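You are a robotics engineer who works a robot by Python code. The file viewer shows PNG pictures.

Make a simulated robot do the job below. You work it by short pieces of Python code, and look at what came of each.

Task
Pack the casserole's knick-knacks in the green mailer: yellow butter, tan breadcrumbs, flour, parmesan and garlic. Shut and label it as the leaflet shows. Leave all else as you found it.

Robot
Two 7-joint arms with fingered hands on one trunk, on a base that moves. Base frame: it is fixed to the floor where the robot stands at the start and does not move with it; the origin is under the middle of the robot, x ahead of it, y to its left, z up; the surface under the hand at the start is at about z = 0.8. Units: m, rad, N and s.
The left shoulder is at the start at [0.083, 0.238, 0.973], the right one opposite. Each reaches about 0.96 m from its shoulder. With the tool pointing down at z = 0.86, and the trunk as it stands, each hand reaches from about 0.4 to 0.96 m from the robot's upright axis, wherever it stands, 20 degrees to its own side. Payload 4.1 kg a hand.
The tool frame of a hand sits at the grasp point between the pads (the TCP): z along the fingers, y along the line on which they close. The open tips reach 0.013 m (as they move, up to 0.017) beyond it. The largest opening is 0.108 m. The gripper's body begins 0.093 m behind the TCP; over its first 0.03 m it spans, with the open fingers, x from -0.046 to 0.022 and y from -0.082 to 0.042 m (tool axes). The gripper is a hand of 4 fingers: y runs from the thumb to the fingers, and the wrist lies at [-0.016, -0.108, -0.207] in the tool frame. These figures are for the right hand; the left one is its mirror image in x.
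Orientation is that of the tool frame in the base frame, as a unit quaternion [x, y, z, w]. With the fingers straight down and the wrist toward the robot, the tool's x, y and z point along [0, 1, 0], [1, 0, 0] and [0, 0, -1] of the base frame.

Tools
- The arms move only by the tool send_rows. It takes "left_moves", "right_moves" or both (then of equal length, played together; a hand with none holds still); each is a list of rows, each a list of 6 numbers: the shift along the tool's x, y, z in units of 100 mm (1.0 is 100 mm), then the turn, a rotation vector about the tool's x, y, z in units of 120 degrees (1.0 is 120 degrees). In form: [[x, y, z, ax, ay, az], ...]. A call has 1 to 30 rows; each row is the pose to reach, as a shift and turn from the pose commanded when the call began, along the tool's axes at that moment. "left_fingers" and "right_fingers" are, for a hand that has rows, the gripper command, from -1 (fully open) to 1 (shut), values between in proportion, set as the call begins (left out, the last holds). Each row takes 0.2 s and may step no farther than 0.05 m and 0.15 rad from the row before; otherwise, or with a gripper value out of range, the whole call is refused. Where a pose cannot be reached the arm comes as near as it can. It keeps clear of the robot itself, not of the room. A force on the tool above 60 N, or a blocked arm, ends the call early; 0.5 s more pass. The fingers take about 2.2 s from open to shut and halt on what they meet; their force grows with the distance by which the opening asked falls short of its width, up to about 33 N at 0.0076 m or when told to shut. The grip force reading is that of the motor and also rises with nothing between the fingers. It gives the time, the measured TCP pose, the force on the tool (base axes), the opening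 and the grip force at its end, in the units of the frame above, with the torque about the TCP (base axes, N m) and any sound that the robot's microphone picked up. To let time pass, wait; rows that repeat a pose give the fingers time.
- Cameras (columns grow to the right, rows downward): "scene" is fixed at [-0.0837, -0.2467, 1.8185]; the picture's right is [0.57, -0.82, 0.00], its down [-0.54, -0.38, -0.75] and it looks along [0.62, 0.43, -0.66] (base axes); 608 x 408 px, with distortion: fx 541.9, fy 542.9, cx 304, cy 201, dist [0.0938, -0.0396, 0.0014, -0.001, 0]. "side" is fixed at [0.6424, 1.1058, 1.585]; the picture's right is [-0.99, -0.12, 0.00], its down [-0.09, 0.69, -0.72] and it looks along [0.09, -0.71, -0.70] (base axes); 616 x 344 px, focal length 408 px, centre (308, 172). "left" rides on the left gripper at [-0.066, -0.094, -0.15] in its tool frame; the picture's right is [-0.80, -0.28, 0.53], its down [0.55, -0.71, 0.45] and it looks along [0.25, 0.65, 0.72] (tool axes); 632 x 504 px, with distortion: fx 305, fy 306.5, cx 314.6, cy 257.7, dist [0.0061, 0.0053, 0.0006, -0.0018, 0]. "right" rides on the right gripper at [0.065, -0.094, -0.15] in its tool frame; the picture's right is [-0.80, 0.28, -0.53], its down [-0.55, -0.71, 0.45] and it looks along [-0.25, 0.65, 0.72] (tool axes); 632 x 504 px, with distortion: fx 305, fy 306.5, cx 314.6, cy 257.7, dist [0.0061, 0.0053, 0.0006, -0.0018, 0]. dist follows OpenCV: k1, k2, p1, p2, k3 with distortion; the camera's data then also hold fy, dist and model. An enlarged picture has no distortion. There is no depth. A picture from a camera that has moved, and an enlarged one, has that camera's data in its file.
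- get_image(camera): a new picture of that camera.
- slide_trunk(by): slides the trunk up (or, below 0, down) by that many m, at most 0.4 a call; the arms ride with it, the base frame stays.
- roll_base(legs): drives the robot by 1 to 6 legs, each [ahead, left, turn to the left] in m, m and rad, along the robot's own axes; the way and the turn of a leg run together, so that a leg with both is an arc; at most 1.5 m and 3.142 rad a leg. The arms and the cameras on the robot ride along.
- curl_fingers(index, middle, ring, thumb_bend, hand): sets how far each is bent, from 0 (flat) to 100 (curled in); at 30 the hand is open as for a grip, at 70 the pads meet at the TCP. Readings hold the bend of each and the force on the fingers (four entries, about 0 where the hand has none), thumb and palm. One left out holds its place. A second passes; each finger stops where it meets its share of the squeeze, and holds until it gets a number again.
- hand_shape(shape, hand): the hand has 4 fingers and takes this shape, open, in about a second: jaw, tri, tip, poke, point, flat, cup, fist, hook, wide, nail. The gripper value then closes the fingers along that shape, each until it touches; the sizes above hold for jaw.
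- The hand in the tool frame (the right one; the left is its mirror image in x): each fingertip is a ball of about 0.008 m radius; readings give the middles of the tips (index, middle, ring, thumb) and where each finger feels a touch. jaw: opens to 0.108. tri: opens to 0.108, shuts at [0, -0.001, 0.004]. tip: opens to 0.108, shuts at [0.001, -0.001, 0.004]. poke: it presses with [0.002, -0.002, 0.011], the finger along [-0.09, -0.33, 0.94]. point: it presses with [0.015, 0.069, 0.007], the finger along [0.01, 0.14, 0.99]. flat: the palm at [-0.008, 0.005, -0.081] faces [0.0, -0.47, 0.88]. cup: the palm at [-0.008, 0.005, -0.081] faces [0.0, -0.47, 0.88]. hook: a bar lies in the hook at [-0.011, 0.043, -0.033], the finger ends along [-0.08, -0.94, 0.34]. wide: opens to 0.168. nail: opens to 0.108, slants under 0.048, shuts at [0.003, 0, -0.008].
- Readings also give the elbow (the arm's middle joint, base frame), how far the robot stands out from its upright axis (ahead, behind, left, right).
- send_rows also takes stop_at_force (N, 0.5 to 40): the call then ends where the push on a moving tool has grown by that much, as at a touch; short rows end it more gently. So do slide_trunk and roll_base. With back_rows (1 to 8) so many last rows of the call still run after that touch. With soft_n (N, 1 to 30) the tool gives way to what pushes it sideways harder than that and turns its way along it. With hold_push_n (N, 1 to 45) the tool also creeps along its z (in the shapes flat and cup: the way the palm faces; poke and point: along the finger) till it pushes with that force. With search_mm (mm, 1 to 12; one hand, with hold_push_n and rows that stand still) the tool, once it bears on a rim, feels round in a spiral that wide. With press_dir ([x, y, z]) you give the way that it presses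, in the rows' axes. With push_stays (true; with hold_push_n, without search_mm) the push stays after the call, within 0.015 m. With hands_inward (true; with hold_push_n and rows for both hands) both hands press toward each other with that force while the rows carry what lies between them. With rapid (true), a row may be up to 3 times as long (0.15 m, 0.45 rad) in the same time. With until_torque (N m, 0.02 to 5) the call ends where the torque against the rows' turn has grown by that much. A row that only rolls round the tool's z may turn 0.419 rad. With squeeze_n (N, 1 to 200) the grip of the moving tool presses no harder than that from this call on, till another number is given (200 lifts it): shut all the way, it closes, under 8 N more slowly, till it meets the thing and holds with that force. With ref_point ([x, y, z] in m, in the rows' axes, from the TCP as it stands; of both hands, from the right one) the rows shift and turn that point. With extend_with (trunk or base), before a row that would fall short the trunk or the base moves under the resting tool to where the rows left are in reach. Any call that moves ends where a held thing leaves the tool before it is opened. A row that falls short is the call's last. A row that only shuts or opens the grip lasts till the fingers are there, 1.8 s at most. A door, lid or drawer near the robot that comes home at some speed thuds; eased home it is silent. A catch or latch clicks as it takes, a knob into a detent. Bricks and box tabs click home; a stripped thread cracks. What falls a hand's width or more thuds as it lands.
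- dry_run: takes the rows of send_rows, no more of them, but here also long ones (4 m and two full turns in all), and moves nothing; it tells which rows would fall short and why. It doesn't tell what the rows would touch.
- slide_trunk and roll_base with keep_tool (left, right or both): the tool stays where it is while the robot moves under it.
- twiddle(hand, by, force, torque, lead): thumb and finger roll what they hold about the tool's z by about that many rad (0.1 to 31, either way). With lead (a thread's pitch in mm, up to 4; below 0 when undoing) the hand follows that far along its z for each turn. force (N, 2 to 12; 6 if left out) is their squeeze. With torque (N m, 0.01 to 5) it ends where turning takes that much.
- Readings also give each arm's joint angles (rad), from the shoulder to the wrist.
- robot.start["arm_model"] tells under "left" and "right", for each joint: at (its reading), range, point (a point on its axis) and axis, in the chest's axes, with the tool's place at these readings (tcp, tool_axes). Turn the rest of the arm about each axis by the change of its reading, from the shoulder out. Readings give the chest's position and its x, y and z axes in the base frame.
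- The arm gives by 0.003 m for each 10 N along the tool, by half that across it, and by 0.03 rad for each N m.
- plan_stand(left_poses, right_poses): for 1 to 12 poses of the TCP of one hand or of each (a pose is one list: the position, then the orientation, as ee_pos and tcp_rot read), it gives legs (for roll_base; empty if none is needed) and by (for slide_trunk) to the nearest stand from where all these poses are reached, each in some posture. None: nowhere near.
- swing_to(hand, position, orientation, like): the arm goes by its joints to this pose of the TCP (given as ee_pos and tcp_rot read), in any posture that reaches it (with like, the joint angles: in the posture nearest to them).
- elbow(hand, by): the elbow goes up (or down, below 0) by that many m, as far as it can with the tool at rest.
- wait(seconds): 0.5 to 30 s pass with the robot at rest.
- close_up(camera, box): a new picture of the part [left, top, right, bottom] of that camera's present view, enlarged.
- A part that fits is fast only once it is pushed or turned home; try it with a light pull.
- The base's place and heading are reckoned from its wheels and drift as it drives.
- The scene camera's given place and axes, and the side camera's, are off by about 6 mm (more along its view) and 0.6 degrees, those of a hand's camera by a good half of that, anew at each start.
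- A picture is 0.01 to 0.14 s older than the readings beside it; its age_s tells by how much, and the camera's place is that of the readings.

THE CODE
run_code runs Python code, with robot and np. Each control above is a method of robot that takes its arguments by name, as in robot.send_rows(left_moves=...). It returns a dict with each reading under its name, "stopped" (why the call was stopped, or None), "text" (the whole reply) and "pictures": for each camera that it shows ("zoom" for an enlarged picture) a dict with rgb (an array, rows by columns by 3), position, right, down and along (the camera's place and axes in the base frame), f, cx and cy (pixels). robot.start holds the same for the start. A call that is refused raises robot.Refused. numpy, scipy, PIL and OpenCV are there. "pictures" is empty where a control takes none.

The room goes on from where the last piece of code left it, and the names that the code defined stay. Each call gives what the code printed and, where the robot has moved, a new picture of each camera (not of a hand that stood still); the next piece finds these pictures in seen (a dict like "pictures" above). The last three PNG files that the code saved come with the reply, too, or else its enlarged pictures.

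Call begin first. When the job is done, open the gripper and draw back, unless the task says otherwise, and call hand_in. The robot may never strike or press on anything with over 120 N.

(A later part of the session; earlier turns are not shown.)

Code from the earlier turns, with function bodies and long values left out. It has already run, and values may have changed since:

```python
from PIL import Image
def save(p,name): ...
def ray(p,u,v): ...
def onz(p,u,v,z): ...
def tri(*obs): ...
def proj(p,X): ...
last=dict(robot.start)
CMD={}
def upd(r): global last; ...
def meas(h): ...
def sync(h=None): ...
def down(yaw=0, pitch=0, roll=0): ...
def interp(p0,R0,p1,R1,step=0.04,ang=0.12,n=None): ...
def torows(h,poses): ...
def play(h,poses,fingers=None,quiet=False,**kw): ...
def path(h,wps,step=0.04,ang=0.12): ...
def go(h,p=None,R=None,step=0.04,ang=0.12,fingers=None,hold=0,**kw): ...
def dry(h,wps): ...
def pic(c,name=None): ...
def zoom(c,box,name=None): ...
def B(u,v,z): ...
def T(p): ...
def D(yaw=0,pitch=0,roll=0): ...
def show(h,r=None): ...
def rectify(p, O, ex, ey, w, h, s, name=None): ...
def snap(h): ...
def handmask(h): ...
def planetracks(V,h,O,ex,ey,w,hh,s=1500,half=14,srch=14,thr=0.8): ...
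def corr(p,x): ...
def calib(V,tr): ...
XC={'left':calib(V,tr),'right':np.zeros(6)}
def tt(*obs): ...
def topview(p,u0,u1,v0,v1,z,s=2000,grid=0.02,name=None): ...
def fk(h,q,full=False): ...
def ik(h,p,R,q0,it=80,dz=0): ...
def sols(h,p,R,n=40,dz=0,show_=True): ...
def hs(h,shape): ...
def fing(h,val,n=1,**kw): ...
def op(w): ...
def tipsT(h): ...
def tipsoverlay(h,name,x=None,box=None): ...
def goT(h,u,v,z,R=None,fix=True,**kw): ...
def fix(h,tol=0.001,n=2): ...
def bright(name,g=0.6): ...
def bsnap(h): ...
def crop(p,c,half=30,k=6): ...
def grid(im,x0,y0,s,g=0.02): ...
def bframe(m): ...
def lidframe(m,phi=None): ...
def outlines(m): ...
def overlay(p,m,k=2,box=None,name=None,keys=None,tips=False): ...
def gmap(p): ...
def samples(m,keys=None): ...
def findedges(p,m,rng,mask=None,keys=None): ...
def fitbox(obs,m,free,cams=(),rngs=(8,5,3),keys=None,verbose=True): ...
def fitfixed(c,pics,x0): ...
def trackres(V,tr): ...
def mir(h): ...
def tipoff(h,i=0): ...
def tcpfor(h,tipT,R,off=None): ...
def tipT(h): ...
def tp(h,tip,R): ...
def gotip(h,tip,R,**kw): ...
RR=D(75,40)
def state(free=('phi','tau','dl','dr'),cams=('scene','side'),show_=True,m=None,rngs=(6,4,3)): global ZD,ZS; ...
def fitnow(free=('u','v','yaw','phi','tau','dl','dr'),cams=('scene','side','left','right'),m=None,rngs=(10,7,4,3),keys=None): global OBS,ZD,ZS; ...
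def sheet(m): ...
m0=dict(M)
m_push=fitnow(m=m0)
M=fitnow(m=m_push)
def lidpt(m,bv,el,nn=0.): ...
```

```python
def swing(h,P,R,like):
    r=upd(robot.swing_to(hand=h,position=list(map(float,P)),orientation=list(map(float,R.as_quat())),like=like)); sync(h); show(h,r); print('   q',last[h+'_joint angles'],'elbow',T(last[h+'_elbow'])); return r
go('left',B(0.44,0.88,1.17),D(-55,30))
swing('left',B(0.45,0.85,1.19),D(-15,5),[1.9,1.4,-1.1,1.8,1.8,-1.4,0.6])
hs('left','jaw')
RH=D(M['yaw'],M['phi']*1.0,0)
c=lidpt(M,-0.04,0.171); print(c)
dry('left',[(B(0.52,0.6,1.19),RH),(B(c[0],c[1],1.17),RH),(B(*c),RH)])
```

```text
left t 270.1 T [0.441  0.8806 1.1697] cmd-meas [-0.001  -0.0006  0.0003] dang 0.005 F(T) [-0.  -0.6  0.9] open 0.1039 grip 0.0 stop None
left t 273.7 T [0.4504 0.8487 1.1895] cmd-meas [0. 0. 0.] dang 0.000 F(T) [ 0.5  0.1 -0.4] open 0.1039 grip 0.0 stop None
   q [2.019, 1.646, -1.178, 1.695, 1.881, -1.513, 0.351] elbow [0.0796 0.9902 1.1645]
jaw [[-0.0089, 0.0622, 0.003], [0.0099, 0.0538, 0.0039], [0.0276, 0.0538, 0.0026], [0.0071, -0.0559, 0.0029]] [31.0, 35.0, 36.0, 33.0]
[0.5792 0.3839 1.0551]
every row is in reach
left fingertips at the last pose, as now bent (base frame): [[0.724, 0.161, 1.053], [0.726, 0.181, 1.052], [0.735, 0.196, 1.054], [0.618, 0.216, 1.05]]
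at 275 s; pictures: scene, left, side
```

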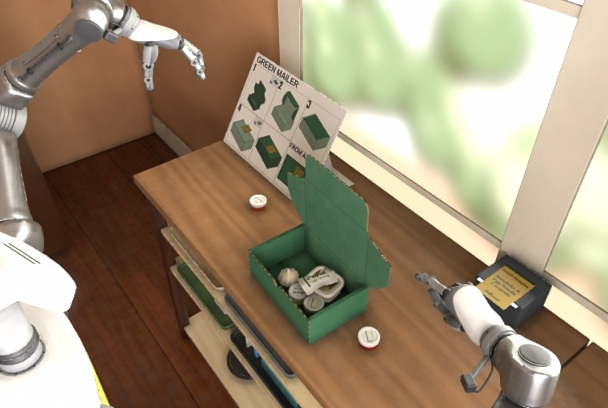

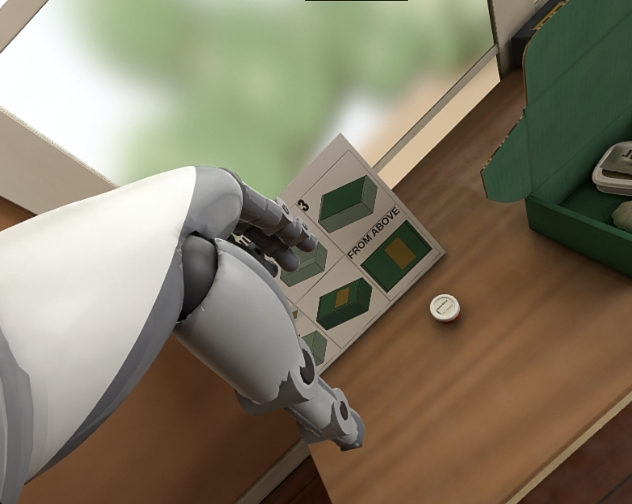

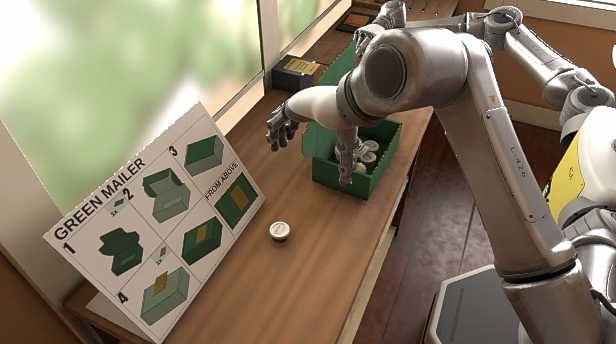

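```python
c=lidpt(M,-0.04,0.172,-0.002)
play('left',path('left',[(B(0.52,0.6,1.19),RH),(B(c[0],c[1],1.16),RH)]),fingers=op(0.04)); fix('left')
r=go('left',B(*c),RH,step=0.01,stop_at_force=3); fix('left')
pic('left','a.png')
r=fing('left',1.0,6,squeeze_n=14)
M1=fitnow(cams=('scene','right'))
```

```text
left t 277.9 T [0.5812 0.3844 1.1591] cmd-meas [-0.0001 -0.0005  0.0009] dang 0.013 F(T) [0.  0.3 0.6] open 0.0404 grip 0.0 stop None
left t 279.8 T [0.5819 0.3829 1.1596] cmd-meas [-0.0008  0.001   0.0004] dang 0.005 F(T) [0.2 0.4 1.6] open 0.0404 grip 0.0 stop None
left t 284.4 T [0.5818 0.3822 1.056 ] cmd-meas [-0.0007  0.0017  0.0001] dang 0.008 F(T) [-0.8 -0.5  1.2] open 0.0404 grip 0.0 stop None
left t 285.5 T [0.5797 0.3832 1.0582] cmd-meas [ 0.0014  0.0007 -0.0021] dang 0.008 F(T) [1.2 0.1 0. ] open 0.0404 grip 0.1 stop None
left t 288.6 T [0.58   0.3836 1.0579] cmd-meas [ 0.0011  0.0003 -0.0018] dang 0.006 F(T) [-0.1  1.3  0. ] open 0.0001 grip 13.7 stop None
  tips [[-0.0086, 0.0033, 0.0041], [0.0101, 0.004, 0.0034], [0.028, 0.0032, -0.0002], [-0.0009, -0.0111, 0.0021]] bend [71.0, 71.0, 71.0, 69.0] ff [7.8, 3.3, 3.0, 0.1, 13.4, 0.1]
n [55, 57] rms 1.01 {'u': 0.5862, 'v': 0.4217, 'yaw': -2.7788, 'phi': 4.086, 'tau': -2.5809, 'dl': 0.1624, 'dr': 1.4188}
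at 289 s; pictures: scene, left, side, a.png, s.png
```

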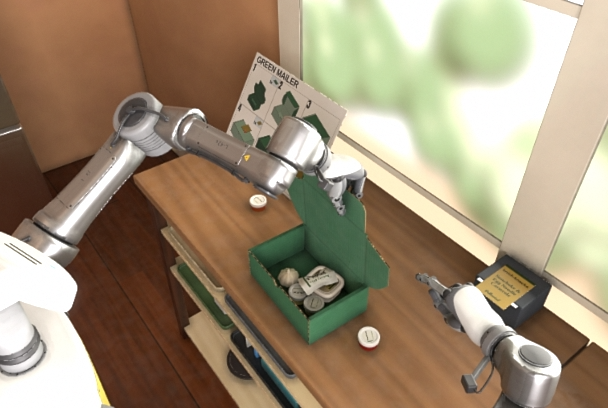

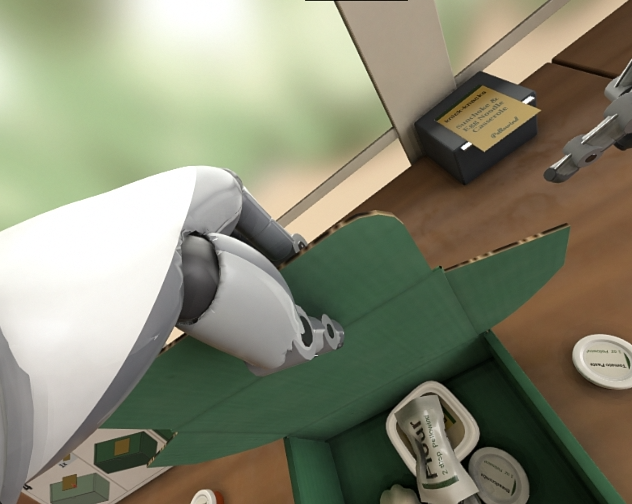

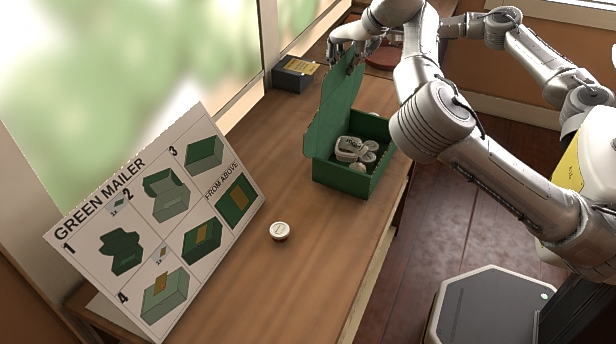

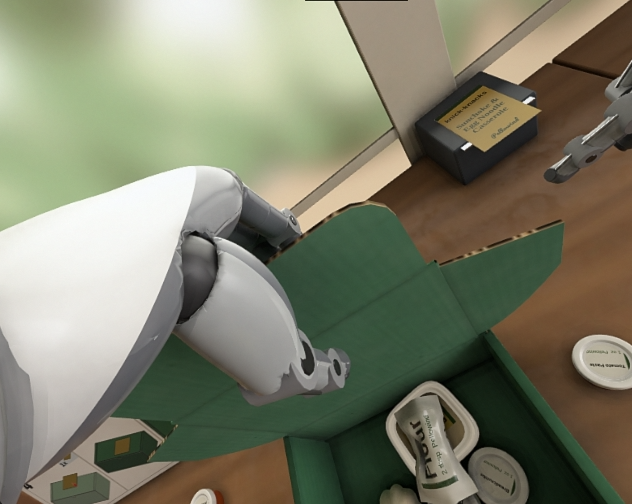

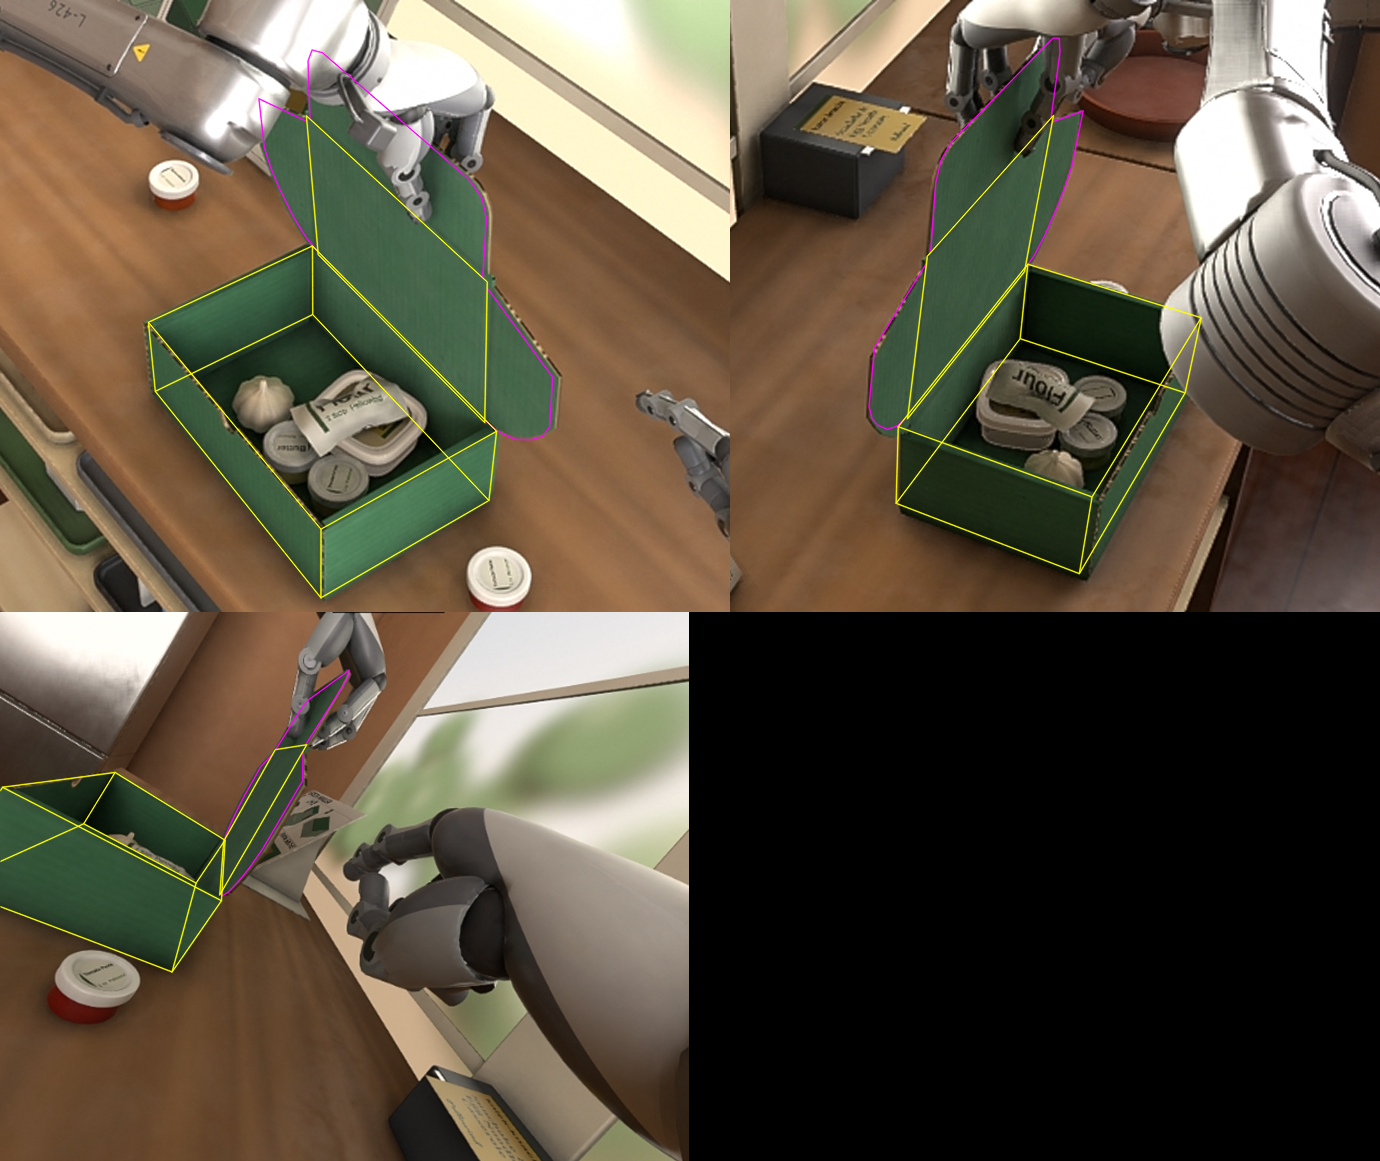

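```python
p,R=CMD['left']; go('left',p+B(0.012,0,0),R,step=0.003)
M=fitnow(cams=('scene','side','right'),m={**M,'phi':0})
def dusttip(m,h,dl,r=0.055,el=0.095,gap=0.0115):
    O,e,n,b=lidframe(m); s=-mir(h); d=np.radians(dl)
    f=s*b*np.cos(d)+n*np.sin(d); o=s*b*np.sin(d)-n*np.cos(d)
    return O+s*m['w']*b+e*el+r*f+gap*o
def dustR(h,dl): return D(mir(h)*np.interp(dl,[0,70,150],[78,72,45])+M['yaw'],40)
def dustpath(h,m,angs,**kw): return [tp(h,dusttip(m,h,a,**kw),dustR(h,a)) for a in angs]
t0=dusttip(M,'right',-12); print(t0)
gotip('right',t0+[0.003,-0.05,0],dustR('right',0),step=0.02)
gotip('right',t0,dustR('right',0),step=0.01)
for a0,a1 in((-12,20),(20,50)):
    r=play('right',dustpath('right',M,np.arange(a0,a1+0.1,4)[1:])+dustpath('right',M,[a1]*2)); print('  ',a1,tipT('right'),last['right_finger forces'],last['left_finger forces'])
M1=fitnow(cams=('scene','side','right','left'),m={**M,'dr':50})
```

```text
left t 289.9 T [0.5926 0.3854 1.0567] cmd-meas [ 0.0006 -0.0015 -0.0006] dang 0.006 F(T) [-0.  -1.6  1.2] open 0.0001 grip 13.8 stop None
n [54, 49, 60] rms 1.16 {'u': 0.587, 'v': 0.424, 'yaw': -1.953, 'phi': 0.4642, 'tau': -2.0738, 'dl': -0.2996, 'dr': 1.5581}
[0.6033 0.2602 0.9793]
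right t 290.7 T [0.6093 0.1552 0.9358] cmd-meas [-0.0017  0.0013  0.0009] dang 0.003 F(T) [ 0.3  0.2 -0.1] open 0.0 grip 0.2 stop None
   tip [0.6072 0.2093 0.9784] ff [0.0, 0.1, 0.0, 0.1, 0.0, 0.0]
right t 292.4 T [0.604  0.2069 0.9366] cmd-meas [ 0.0007 -0.0004  0.0001] dang 0.003 F(T) [0.  0.2 0.1] open 0.0 grip 0.0 stop None
   tip [0.6018 0.261  0.9792] ff [0.0, 0.0, 0.1, 0.1, 0.1, 0.0]
right t 295.7 T [0.5731 0.2028 0.9374] cmd-meas [-0.0009  0.0005 -0.001 ] dang 0.006 F(T) [ 0.6 -0.3  0.1] open 0.0 grip 0.0 stop None
   20 [0.5721 0.2564 0.9809] [1.1, 0.0, 0.0, 0.1, 0.1, 0.0] [6.6, 2.2, 3.8, 0.1, 13.6, 0.0]
right t 298.0 T [0.5444 0.2164 0.9352] cmd-meas [-0.001  -0.0006  0.001 ] dang 0.010 F(T) [ 1.8 -1.3  0.3] open 0.1038 grip 0.0 stop None
   50 [0.5458 0.269  0.9782] [2.5, 0.0, 0.0, 0.0, 0.0, 0.0] [3.8, 2.2, 6.2, 0.1, 14.2, 0.1]
n [47, 50, 24, 55] rms 1.30 {'u': 0.5794, 'v': 0.4268, 'yaw': -10.8978, 'phi': -3.666, 'tau': -2.8607, 'dl': 0.2558, 'dr': 23.0982}
at 298 s; pictures: scene, right, left, side, s.png
```

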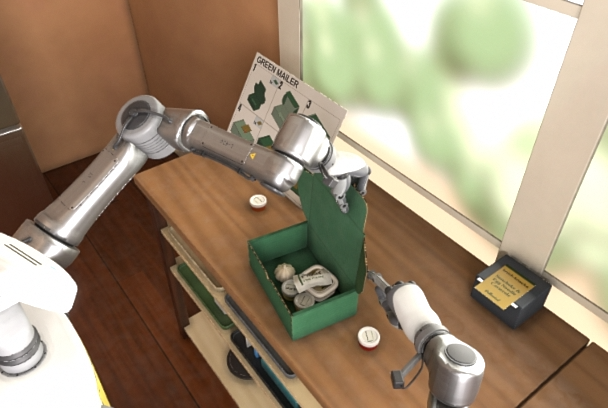

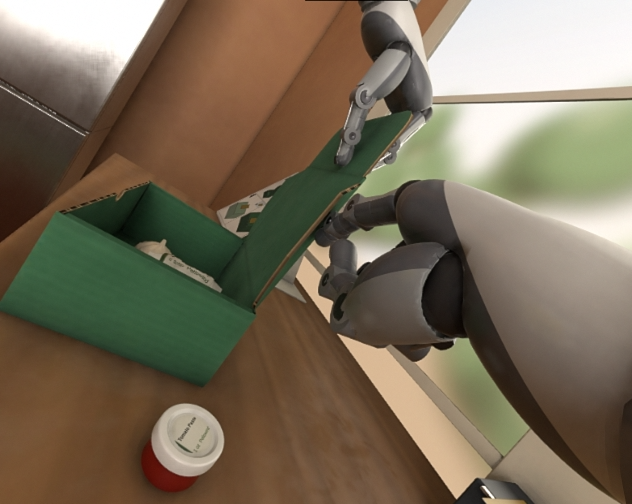

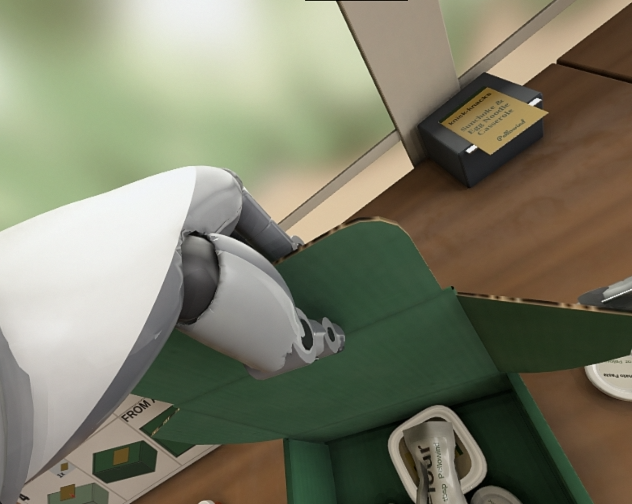

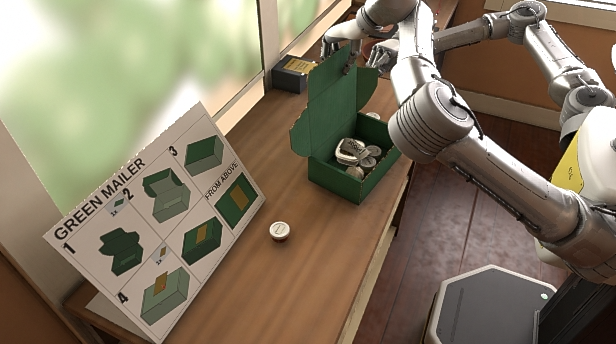

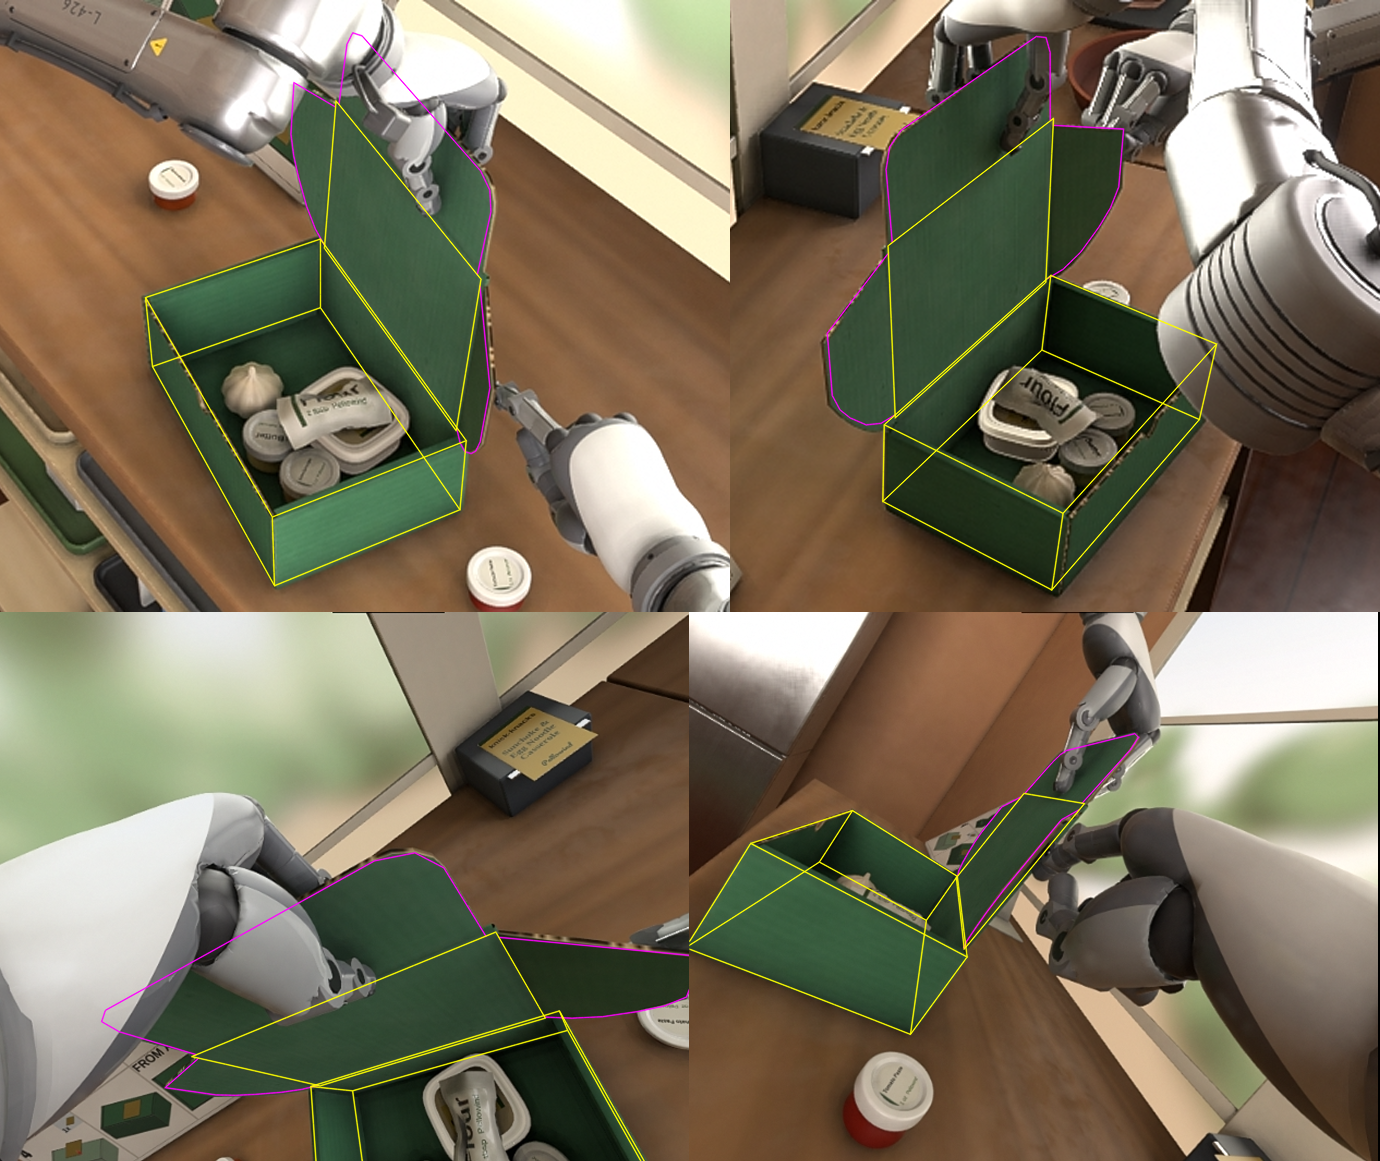

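```python
r=fing('left',1.0,4,squeeze_n=28); print(last['right_finger forces'])
M=fitnow(m=M1)
def dustR(h,dl,m=None): return D(mir(h)*np.interp(dl,[0,70,150],[78,72,45])+(-2 if m is None else m['yaw']*0.5),40)
def dustpath(h,m,angs,**kw): return [tp(h,dusttip(m,h,a,**kw),dustR(h,a,m)) for a in angs]
print(dusttip(M,'right',M['dr']),tipT('right'))
def sweep(h,m,a0,a1,st=4,**kw):
    n=max(1,int(np.ceil(abs(a1-a0)/st)))
    ps=path(h,dustpath(h,m,np.linspace(a0,a1,n+1)[1:],**kw),step=0.006,ang=0.05)
    r=play(h,ps+[ps[-1]]*2); print('  ',a1,tipT(h),'R',last['right_finger forces'],'L',last['left_finger forces']); return r
sweep('right',M,M['dr'],M['dr']+22)
M=fitnow(m={**M,'dr':M['dr']+18})
```

```text
left t 299.3 T [0.5927 0.3857 1.0563] cmd-meas [ 0.0005 -0.0019 -0.0002] dang 0.008 F(T) [-1.3  1.6  0.2] open 0.0001 grip 28.0 stop None
  tips [[-0.0087, -0.0008, 0.0026], [0.0081, 0.0035, 0.0035], [0.0269, 0.0065, -0.0005], [-0.0004, -0.012, 0.0029]] bend [71.0, 71.0, 70.0, 68.0] ff [11.0, 6.2, 8.4, 0.0, 26.9, 0.0]
[2.0, 0.0, 0.0, 0.0, 0.1, 0.0]
n [46, 48, 21, 50] rms 1.22 {'u': 0.5792, 'v': 0.4267, 'yaw': -11.1894, 'phi': -4.2699, 'tau': -1.6859, 'dl': -0.0602, 'dr': 24.5475}
[0.5417 0.2643 0.9798] [0.5455 0.2691 0.9782]
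right t 301.6 T [0.5195 0.2237 0.9385] cmd-meas [-0.0012 -0.0005  0.0001] dang 0.005 F(T) [ 1.9 -2.2  1.2] open 0.1038 grip 0.0 stop None
   46.54750244836876 [0.5244 0.278  0.9838] R [2.4, 0.0, 0.0, 0.1, 0.0, 0.1] L [9.8, 6.7, 8.8, 0.1, 27.3, 0.0]
n [44, 51, 22, 48] rms 1.19 {'u': 0.5753, 'v': 0.4282, 'yaw': -12.5103, 'phi': -6.1397, 'tau': 0.6193, 'dl': -0.3699, 'dr': 44.942}
at 302 s; pictures: scene, right, side, s.png
```

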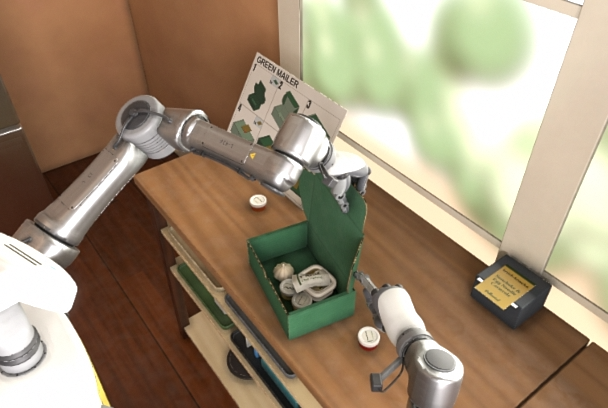

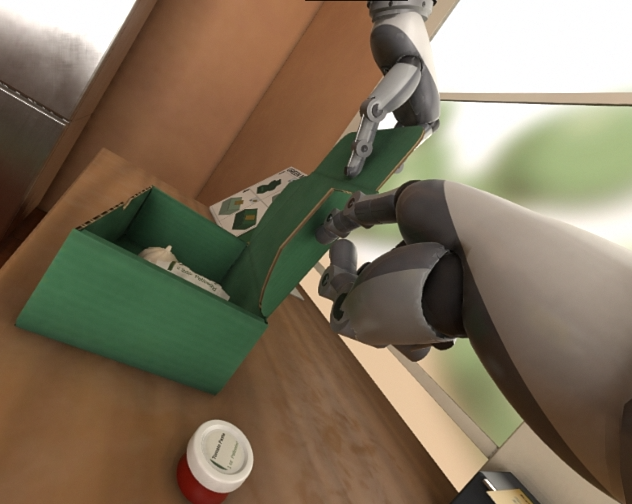

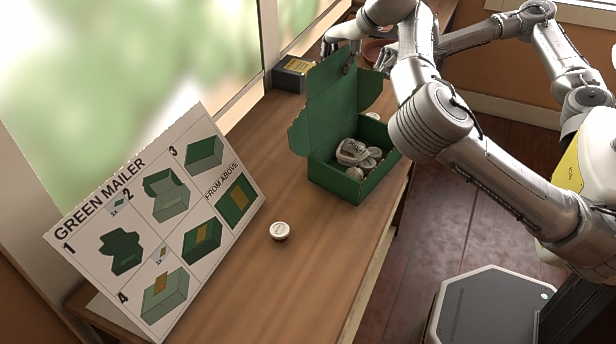

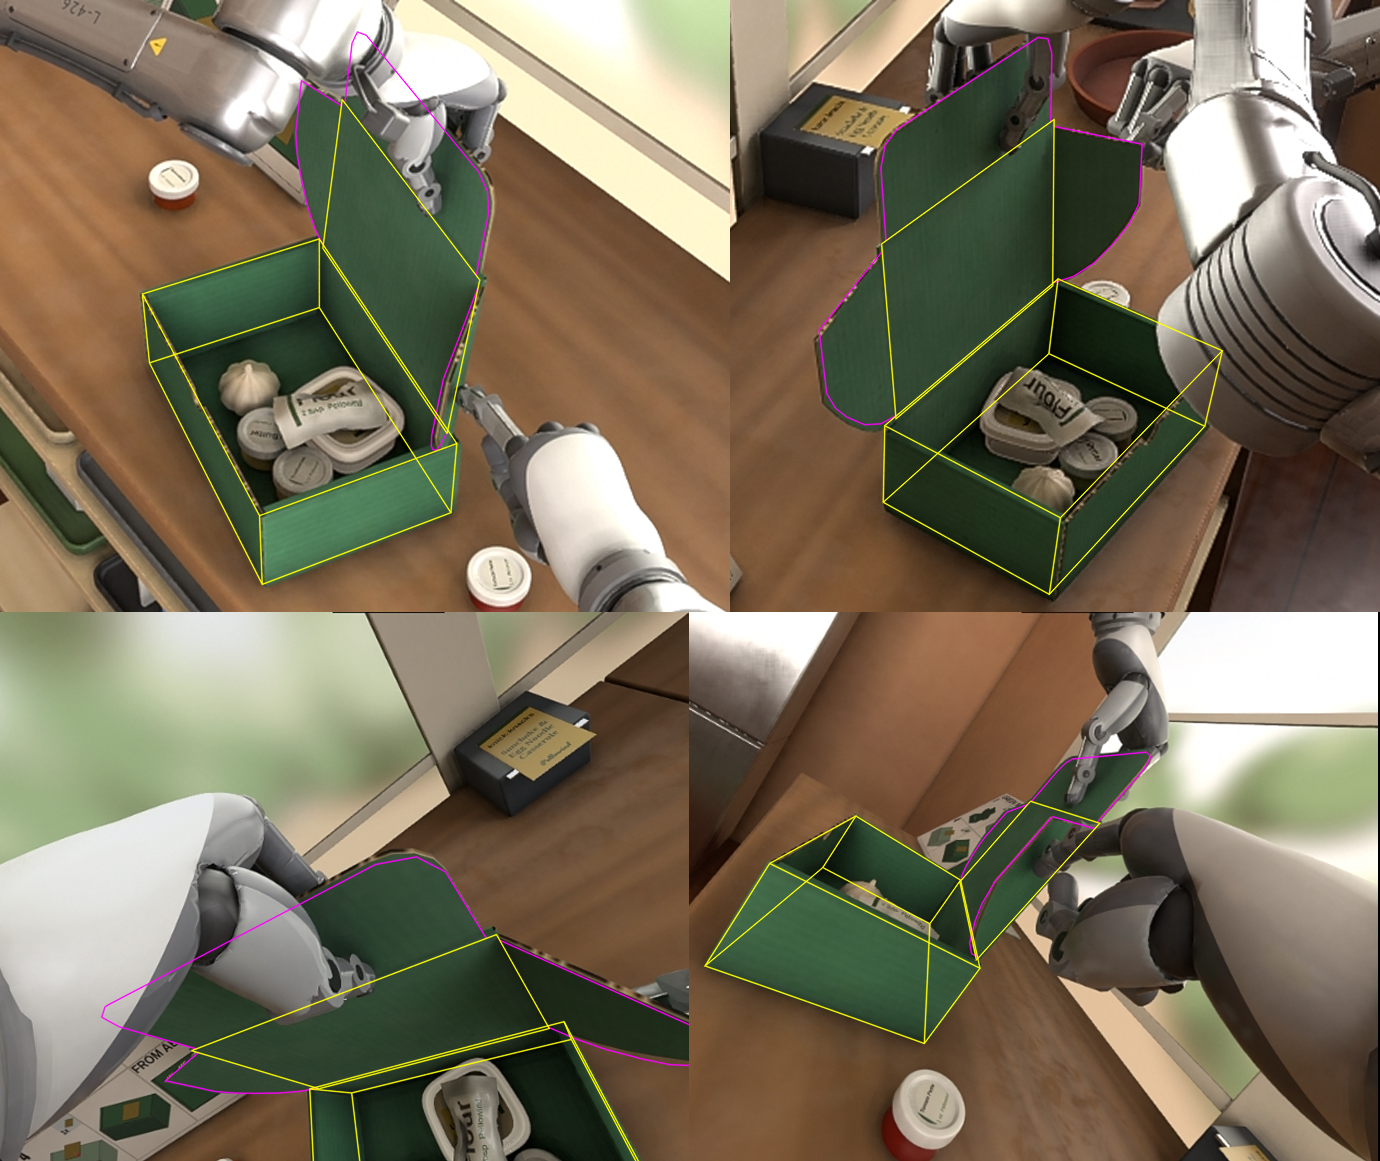

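```python
sweep('right',M,46,72)
M=fitnow(m={**M,'dr':70},rngs=(7,5,3))
sweep('right',M,M['dr'],100)
M=fitnow(m={**M,'dr':98},rngs=(7,5,3))
```

```text
right t 304.1 T [0.499  0.2473 0.9389] cmd-meas [-0.0003 -0.0001  0.0023] dang 0.005 F(T) [ 0.5 -1.7 -0.4] open 0.1038 grip 0.1 stop None
   72 [0.5057 0.3005 0.984 ] R [1.6, 0.1, 0.0, 0.0, 0.0, 0.0] L [11.6, 8.0, 6.0, 0.0, 25.9, 0.0]
n [44, 51, 22, 55] rms 1.55 {'u': 0.5765, 'v': 0.4279, 'yaw': -11.3454, 'phi': -5.7574, 'tau': -0.1358, 'dl': 0.4601, 'dr': 82.2813}
right t 306.4 T [0.4916 0.2759 0.9402] cmd-meas [ 0.0001 -0.0012  0.0014] dang 0.010 F(T) [-0.3 -0.7 -0.1] open 0.0 grip 0.1 stop None
   100 [0.508  0.3274 0.9845] R [1.1, 0.0, 0.1, 0.0, 0.0, 0.0] L [9.1, 11.4, 4.4, 0.0, 24.8, 0.0]
n [37, 42, 20, 33] rms 1.46 {'u': 0.5713, 'v': 0.4245, 'yaw': -1.7811, 'phi': -6.5826, 'tau': 3.1939, 'dl': -19.2218, 'dr': 110.5403}
at 306 s; pictures: scene, right, side, s.png
```

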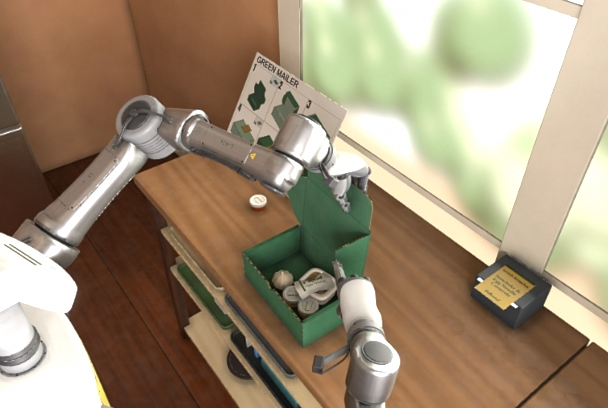

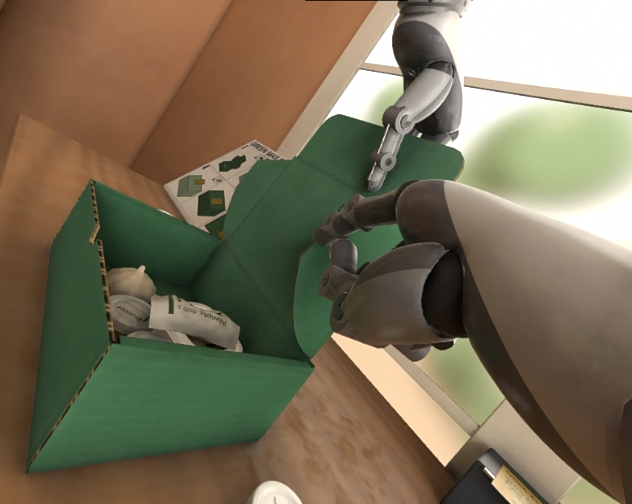

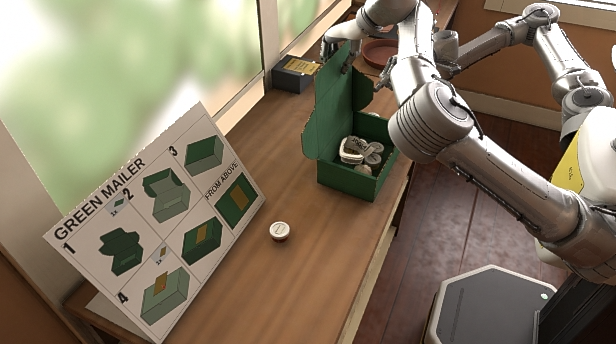

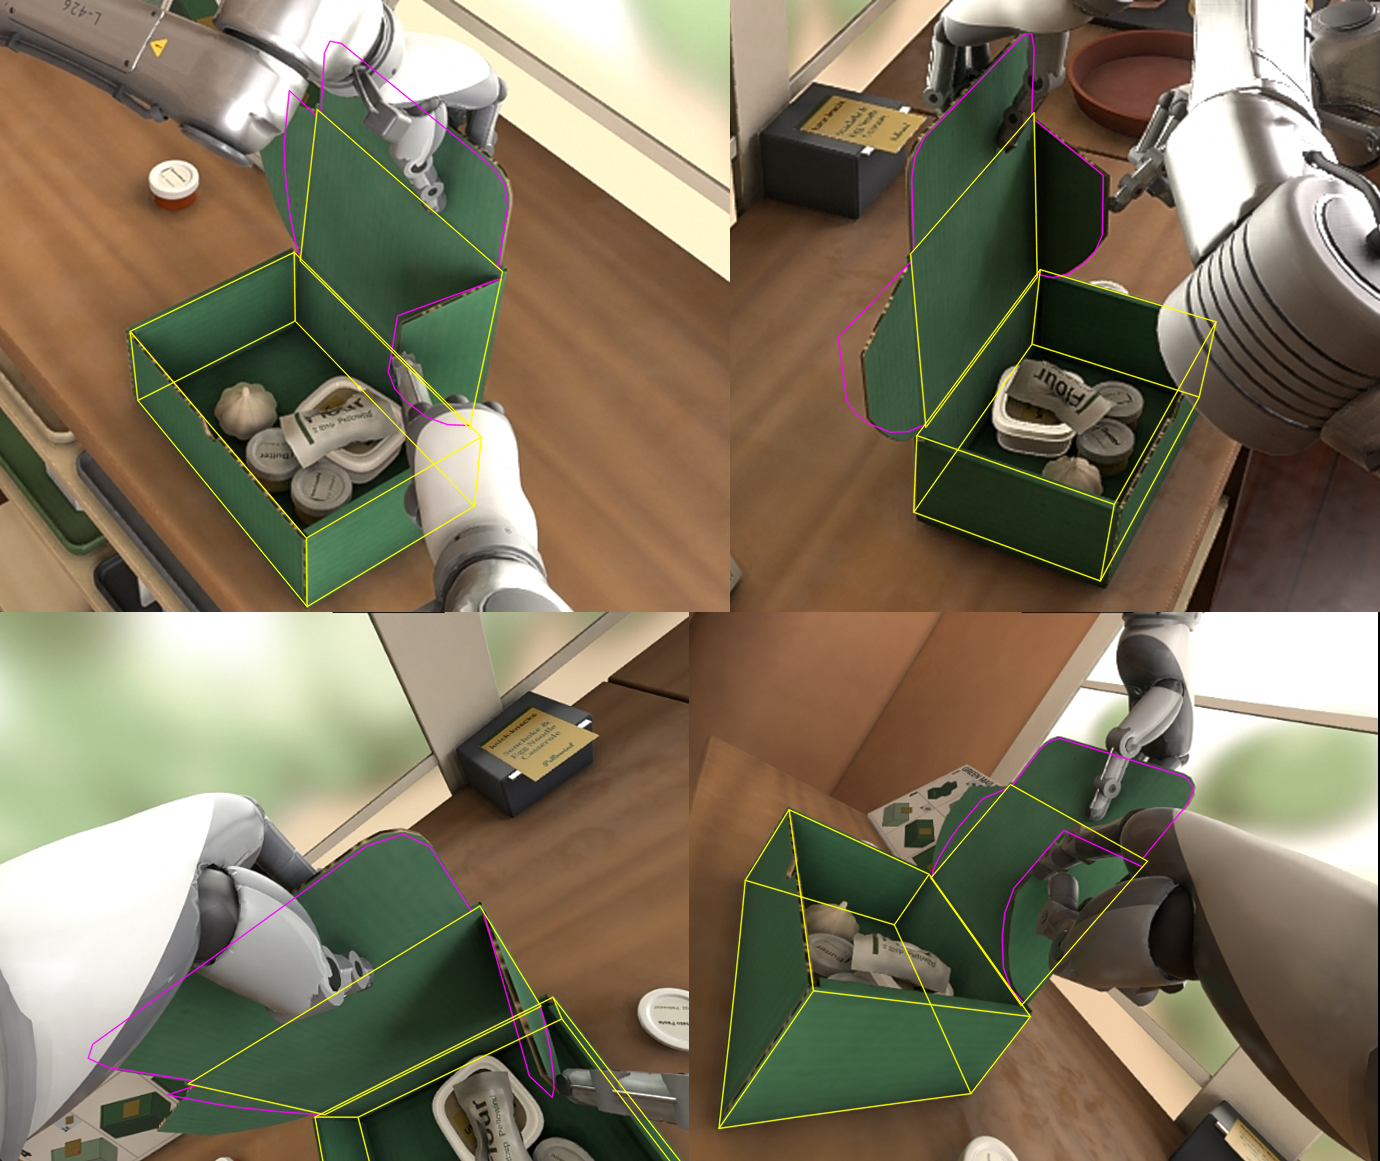

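```python
M.update(dl=0,dr=105)
M=fitnow(free=('u','v','yaw','phi','tau'),rngs=(6,4,3))
def flapcoords(m,h,X):
    O,e,n,b=lidframe(m); s=-mir(h); d=X-(O+s*m['w']*b)
    x,y=d@(s*b),d@n; r=np.hypot(x,y); a=np.degrees(np.arctan2(y,x))%360
    return r,a,d@e
print(flapcoords(M,'right',tipT('right')))
ps=path('right',[tp('right',dusttip(M,'right',104,r=0.066,gap=0.013),dustR('right',104,M)),tp('right',dusttip(M,'right',104,r=0.052,gap=0.0125),dustR('right',104,M))],step=0.004,ang=0.04)
play('right',ps+[ps[-1]]); print(last['right_finger forces'])
sweep('right',M,104,128,r=0.052)
M=fitnow(free=('u','v','yaw','phi','tau'),m={**M,'dr':126},rngs=(7,5,3)); print(flapcoords(M,'right',tipT('right')))
```

```text
n [36, 53, 23, 43] rms 1.60 {'u': 0.5715, 'v': 0.4246, 'yaw': -1.8746, 'phi': -6.8011, 'tau': 3.9589}
(np.float64(0.07277252919031756), np.float64(99.88891177809492), np.float64(0.09252834135695236))
right t 308.6 T [0.5116 0.2636 0.9412] cmd-meas [ 0.0004 -0.0007  0.0009] dang 0.008 F(T) [ 0.1 -1.6  0.5] open 0.0 grip 0.1 stop None
[1.3, 0.0, 0.1, 0.0, 0.0, 0.0]
right t 310.7 T [0.5112 0.2877 0.9413] cmd-meas [-0.0003  0.      0.0002] dang 0.009 F(T) [-1.3 -2.1 -0.7] open 0.0 grip 0.1 stop None
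   128 [0.5319 0.3377 0.9855] R [1.9, 0.1, 0.0, 0.0, 0.1, 0.0] L [13.1, 9.2, 1.7, 0.1, 23.2, 0.0]
n [36, 49, 22, 37] rms 1.53 {'u': 0.5777, 'v': 0.4249, 'yaw': -2.7979, 'phi': -4.5264, 'tau': 4.7645}
(np.float64(0.054259509544348404), np.float64(114.49555726167382), np.float64(0.09771522952936364))
at 311 s; pictures: scene, right, side, s.png
```

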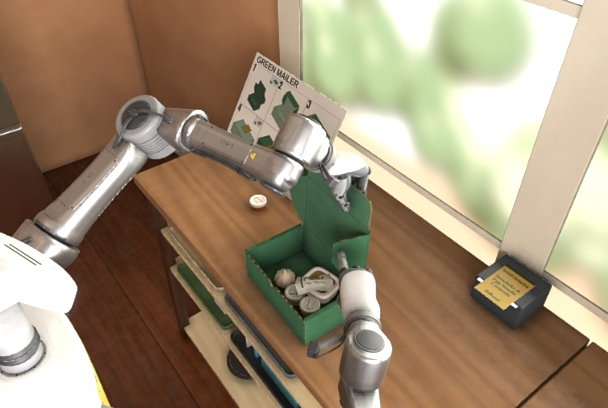

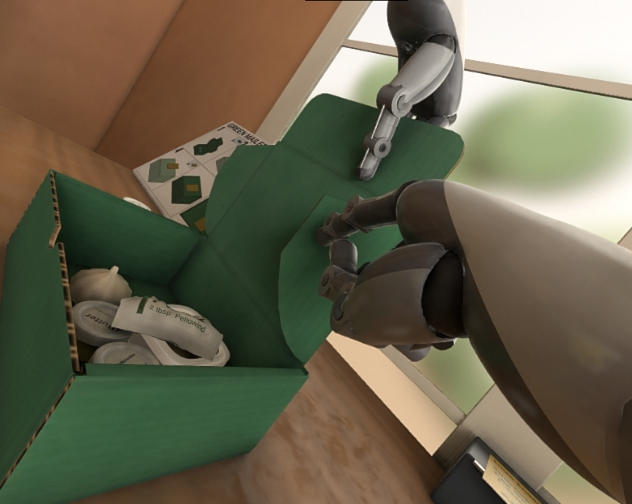

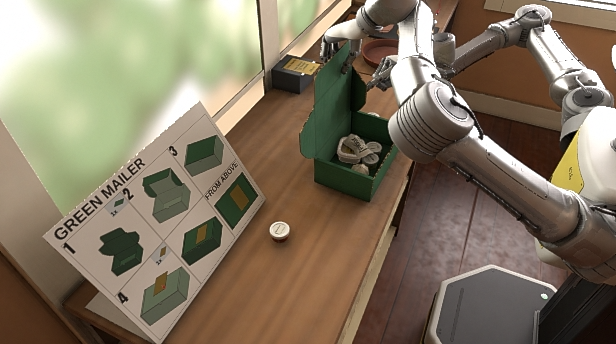

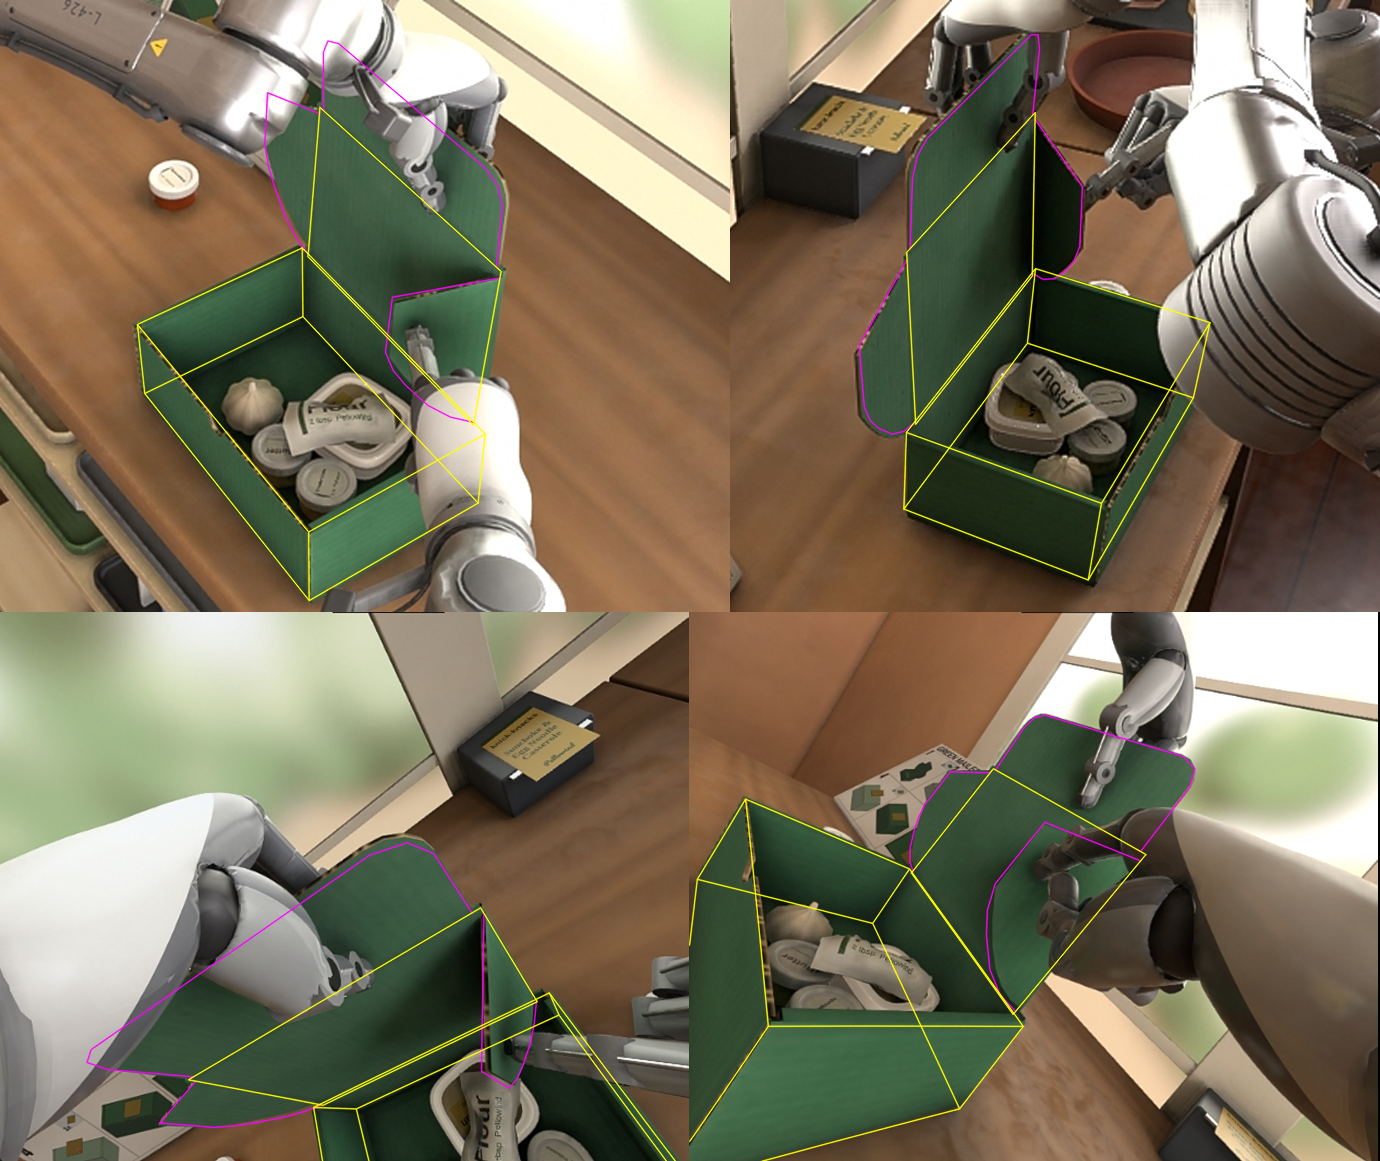

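```python
sweep('right',M,126,85,r=0.052)
t=tipT('right'); gotip('right',t+[-0.005,-0.05,0.01],dustR('right',85,M),step=0.015)
upd(robot.wait(seconds=2))
M=fitnow(free=('u','v','yaw','phi','tau'),m={**M,'dr':100},rngs=(7,5,3))
```

```text
right t 313.8 T [0.5193 0.2481 0.9389] cmd-meas [ 0.0006 -0.0018  0.0013] dang 0.010 F(T) [0.2 0.6 0.3] open 0.1038 grip 0.1 stop None
   85 [0.5269 0.301  0.9826] R [0.1, 0.0, 0.1, 0.1, 0.1, 0.1] L [12.5, 9.8, 3.1, 0.0, 25.3, 0.0]
right t 315.1 T [0.5136 0.1988 0.9504] cmd-meas [-0.0002 -0.0009 -0.0005] dang 0.010 F(T) [ 0.   1.3 -0.4] open 0.1038 grip 0.1 stop None
   tip [0.5214 0.2517 0.9941] ff [0.0, 0.1, 0.0, 0.1, 0.1, 0.0]
n [45, 46, 24, 55] rms 1.44 {'u': 0.5789, 'v': 0.4244, 'yaw': -2.7689, 'phi': -3.2764, 'tau': 2.1446}
at 317 s; pictures: scene, right, side, s.png
```

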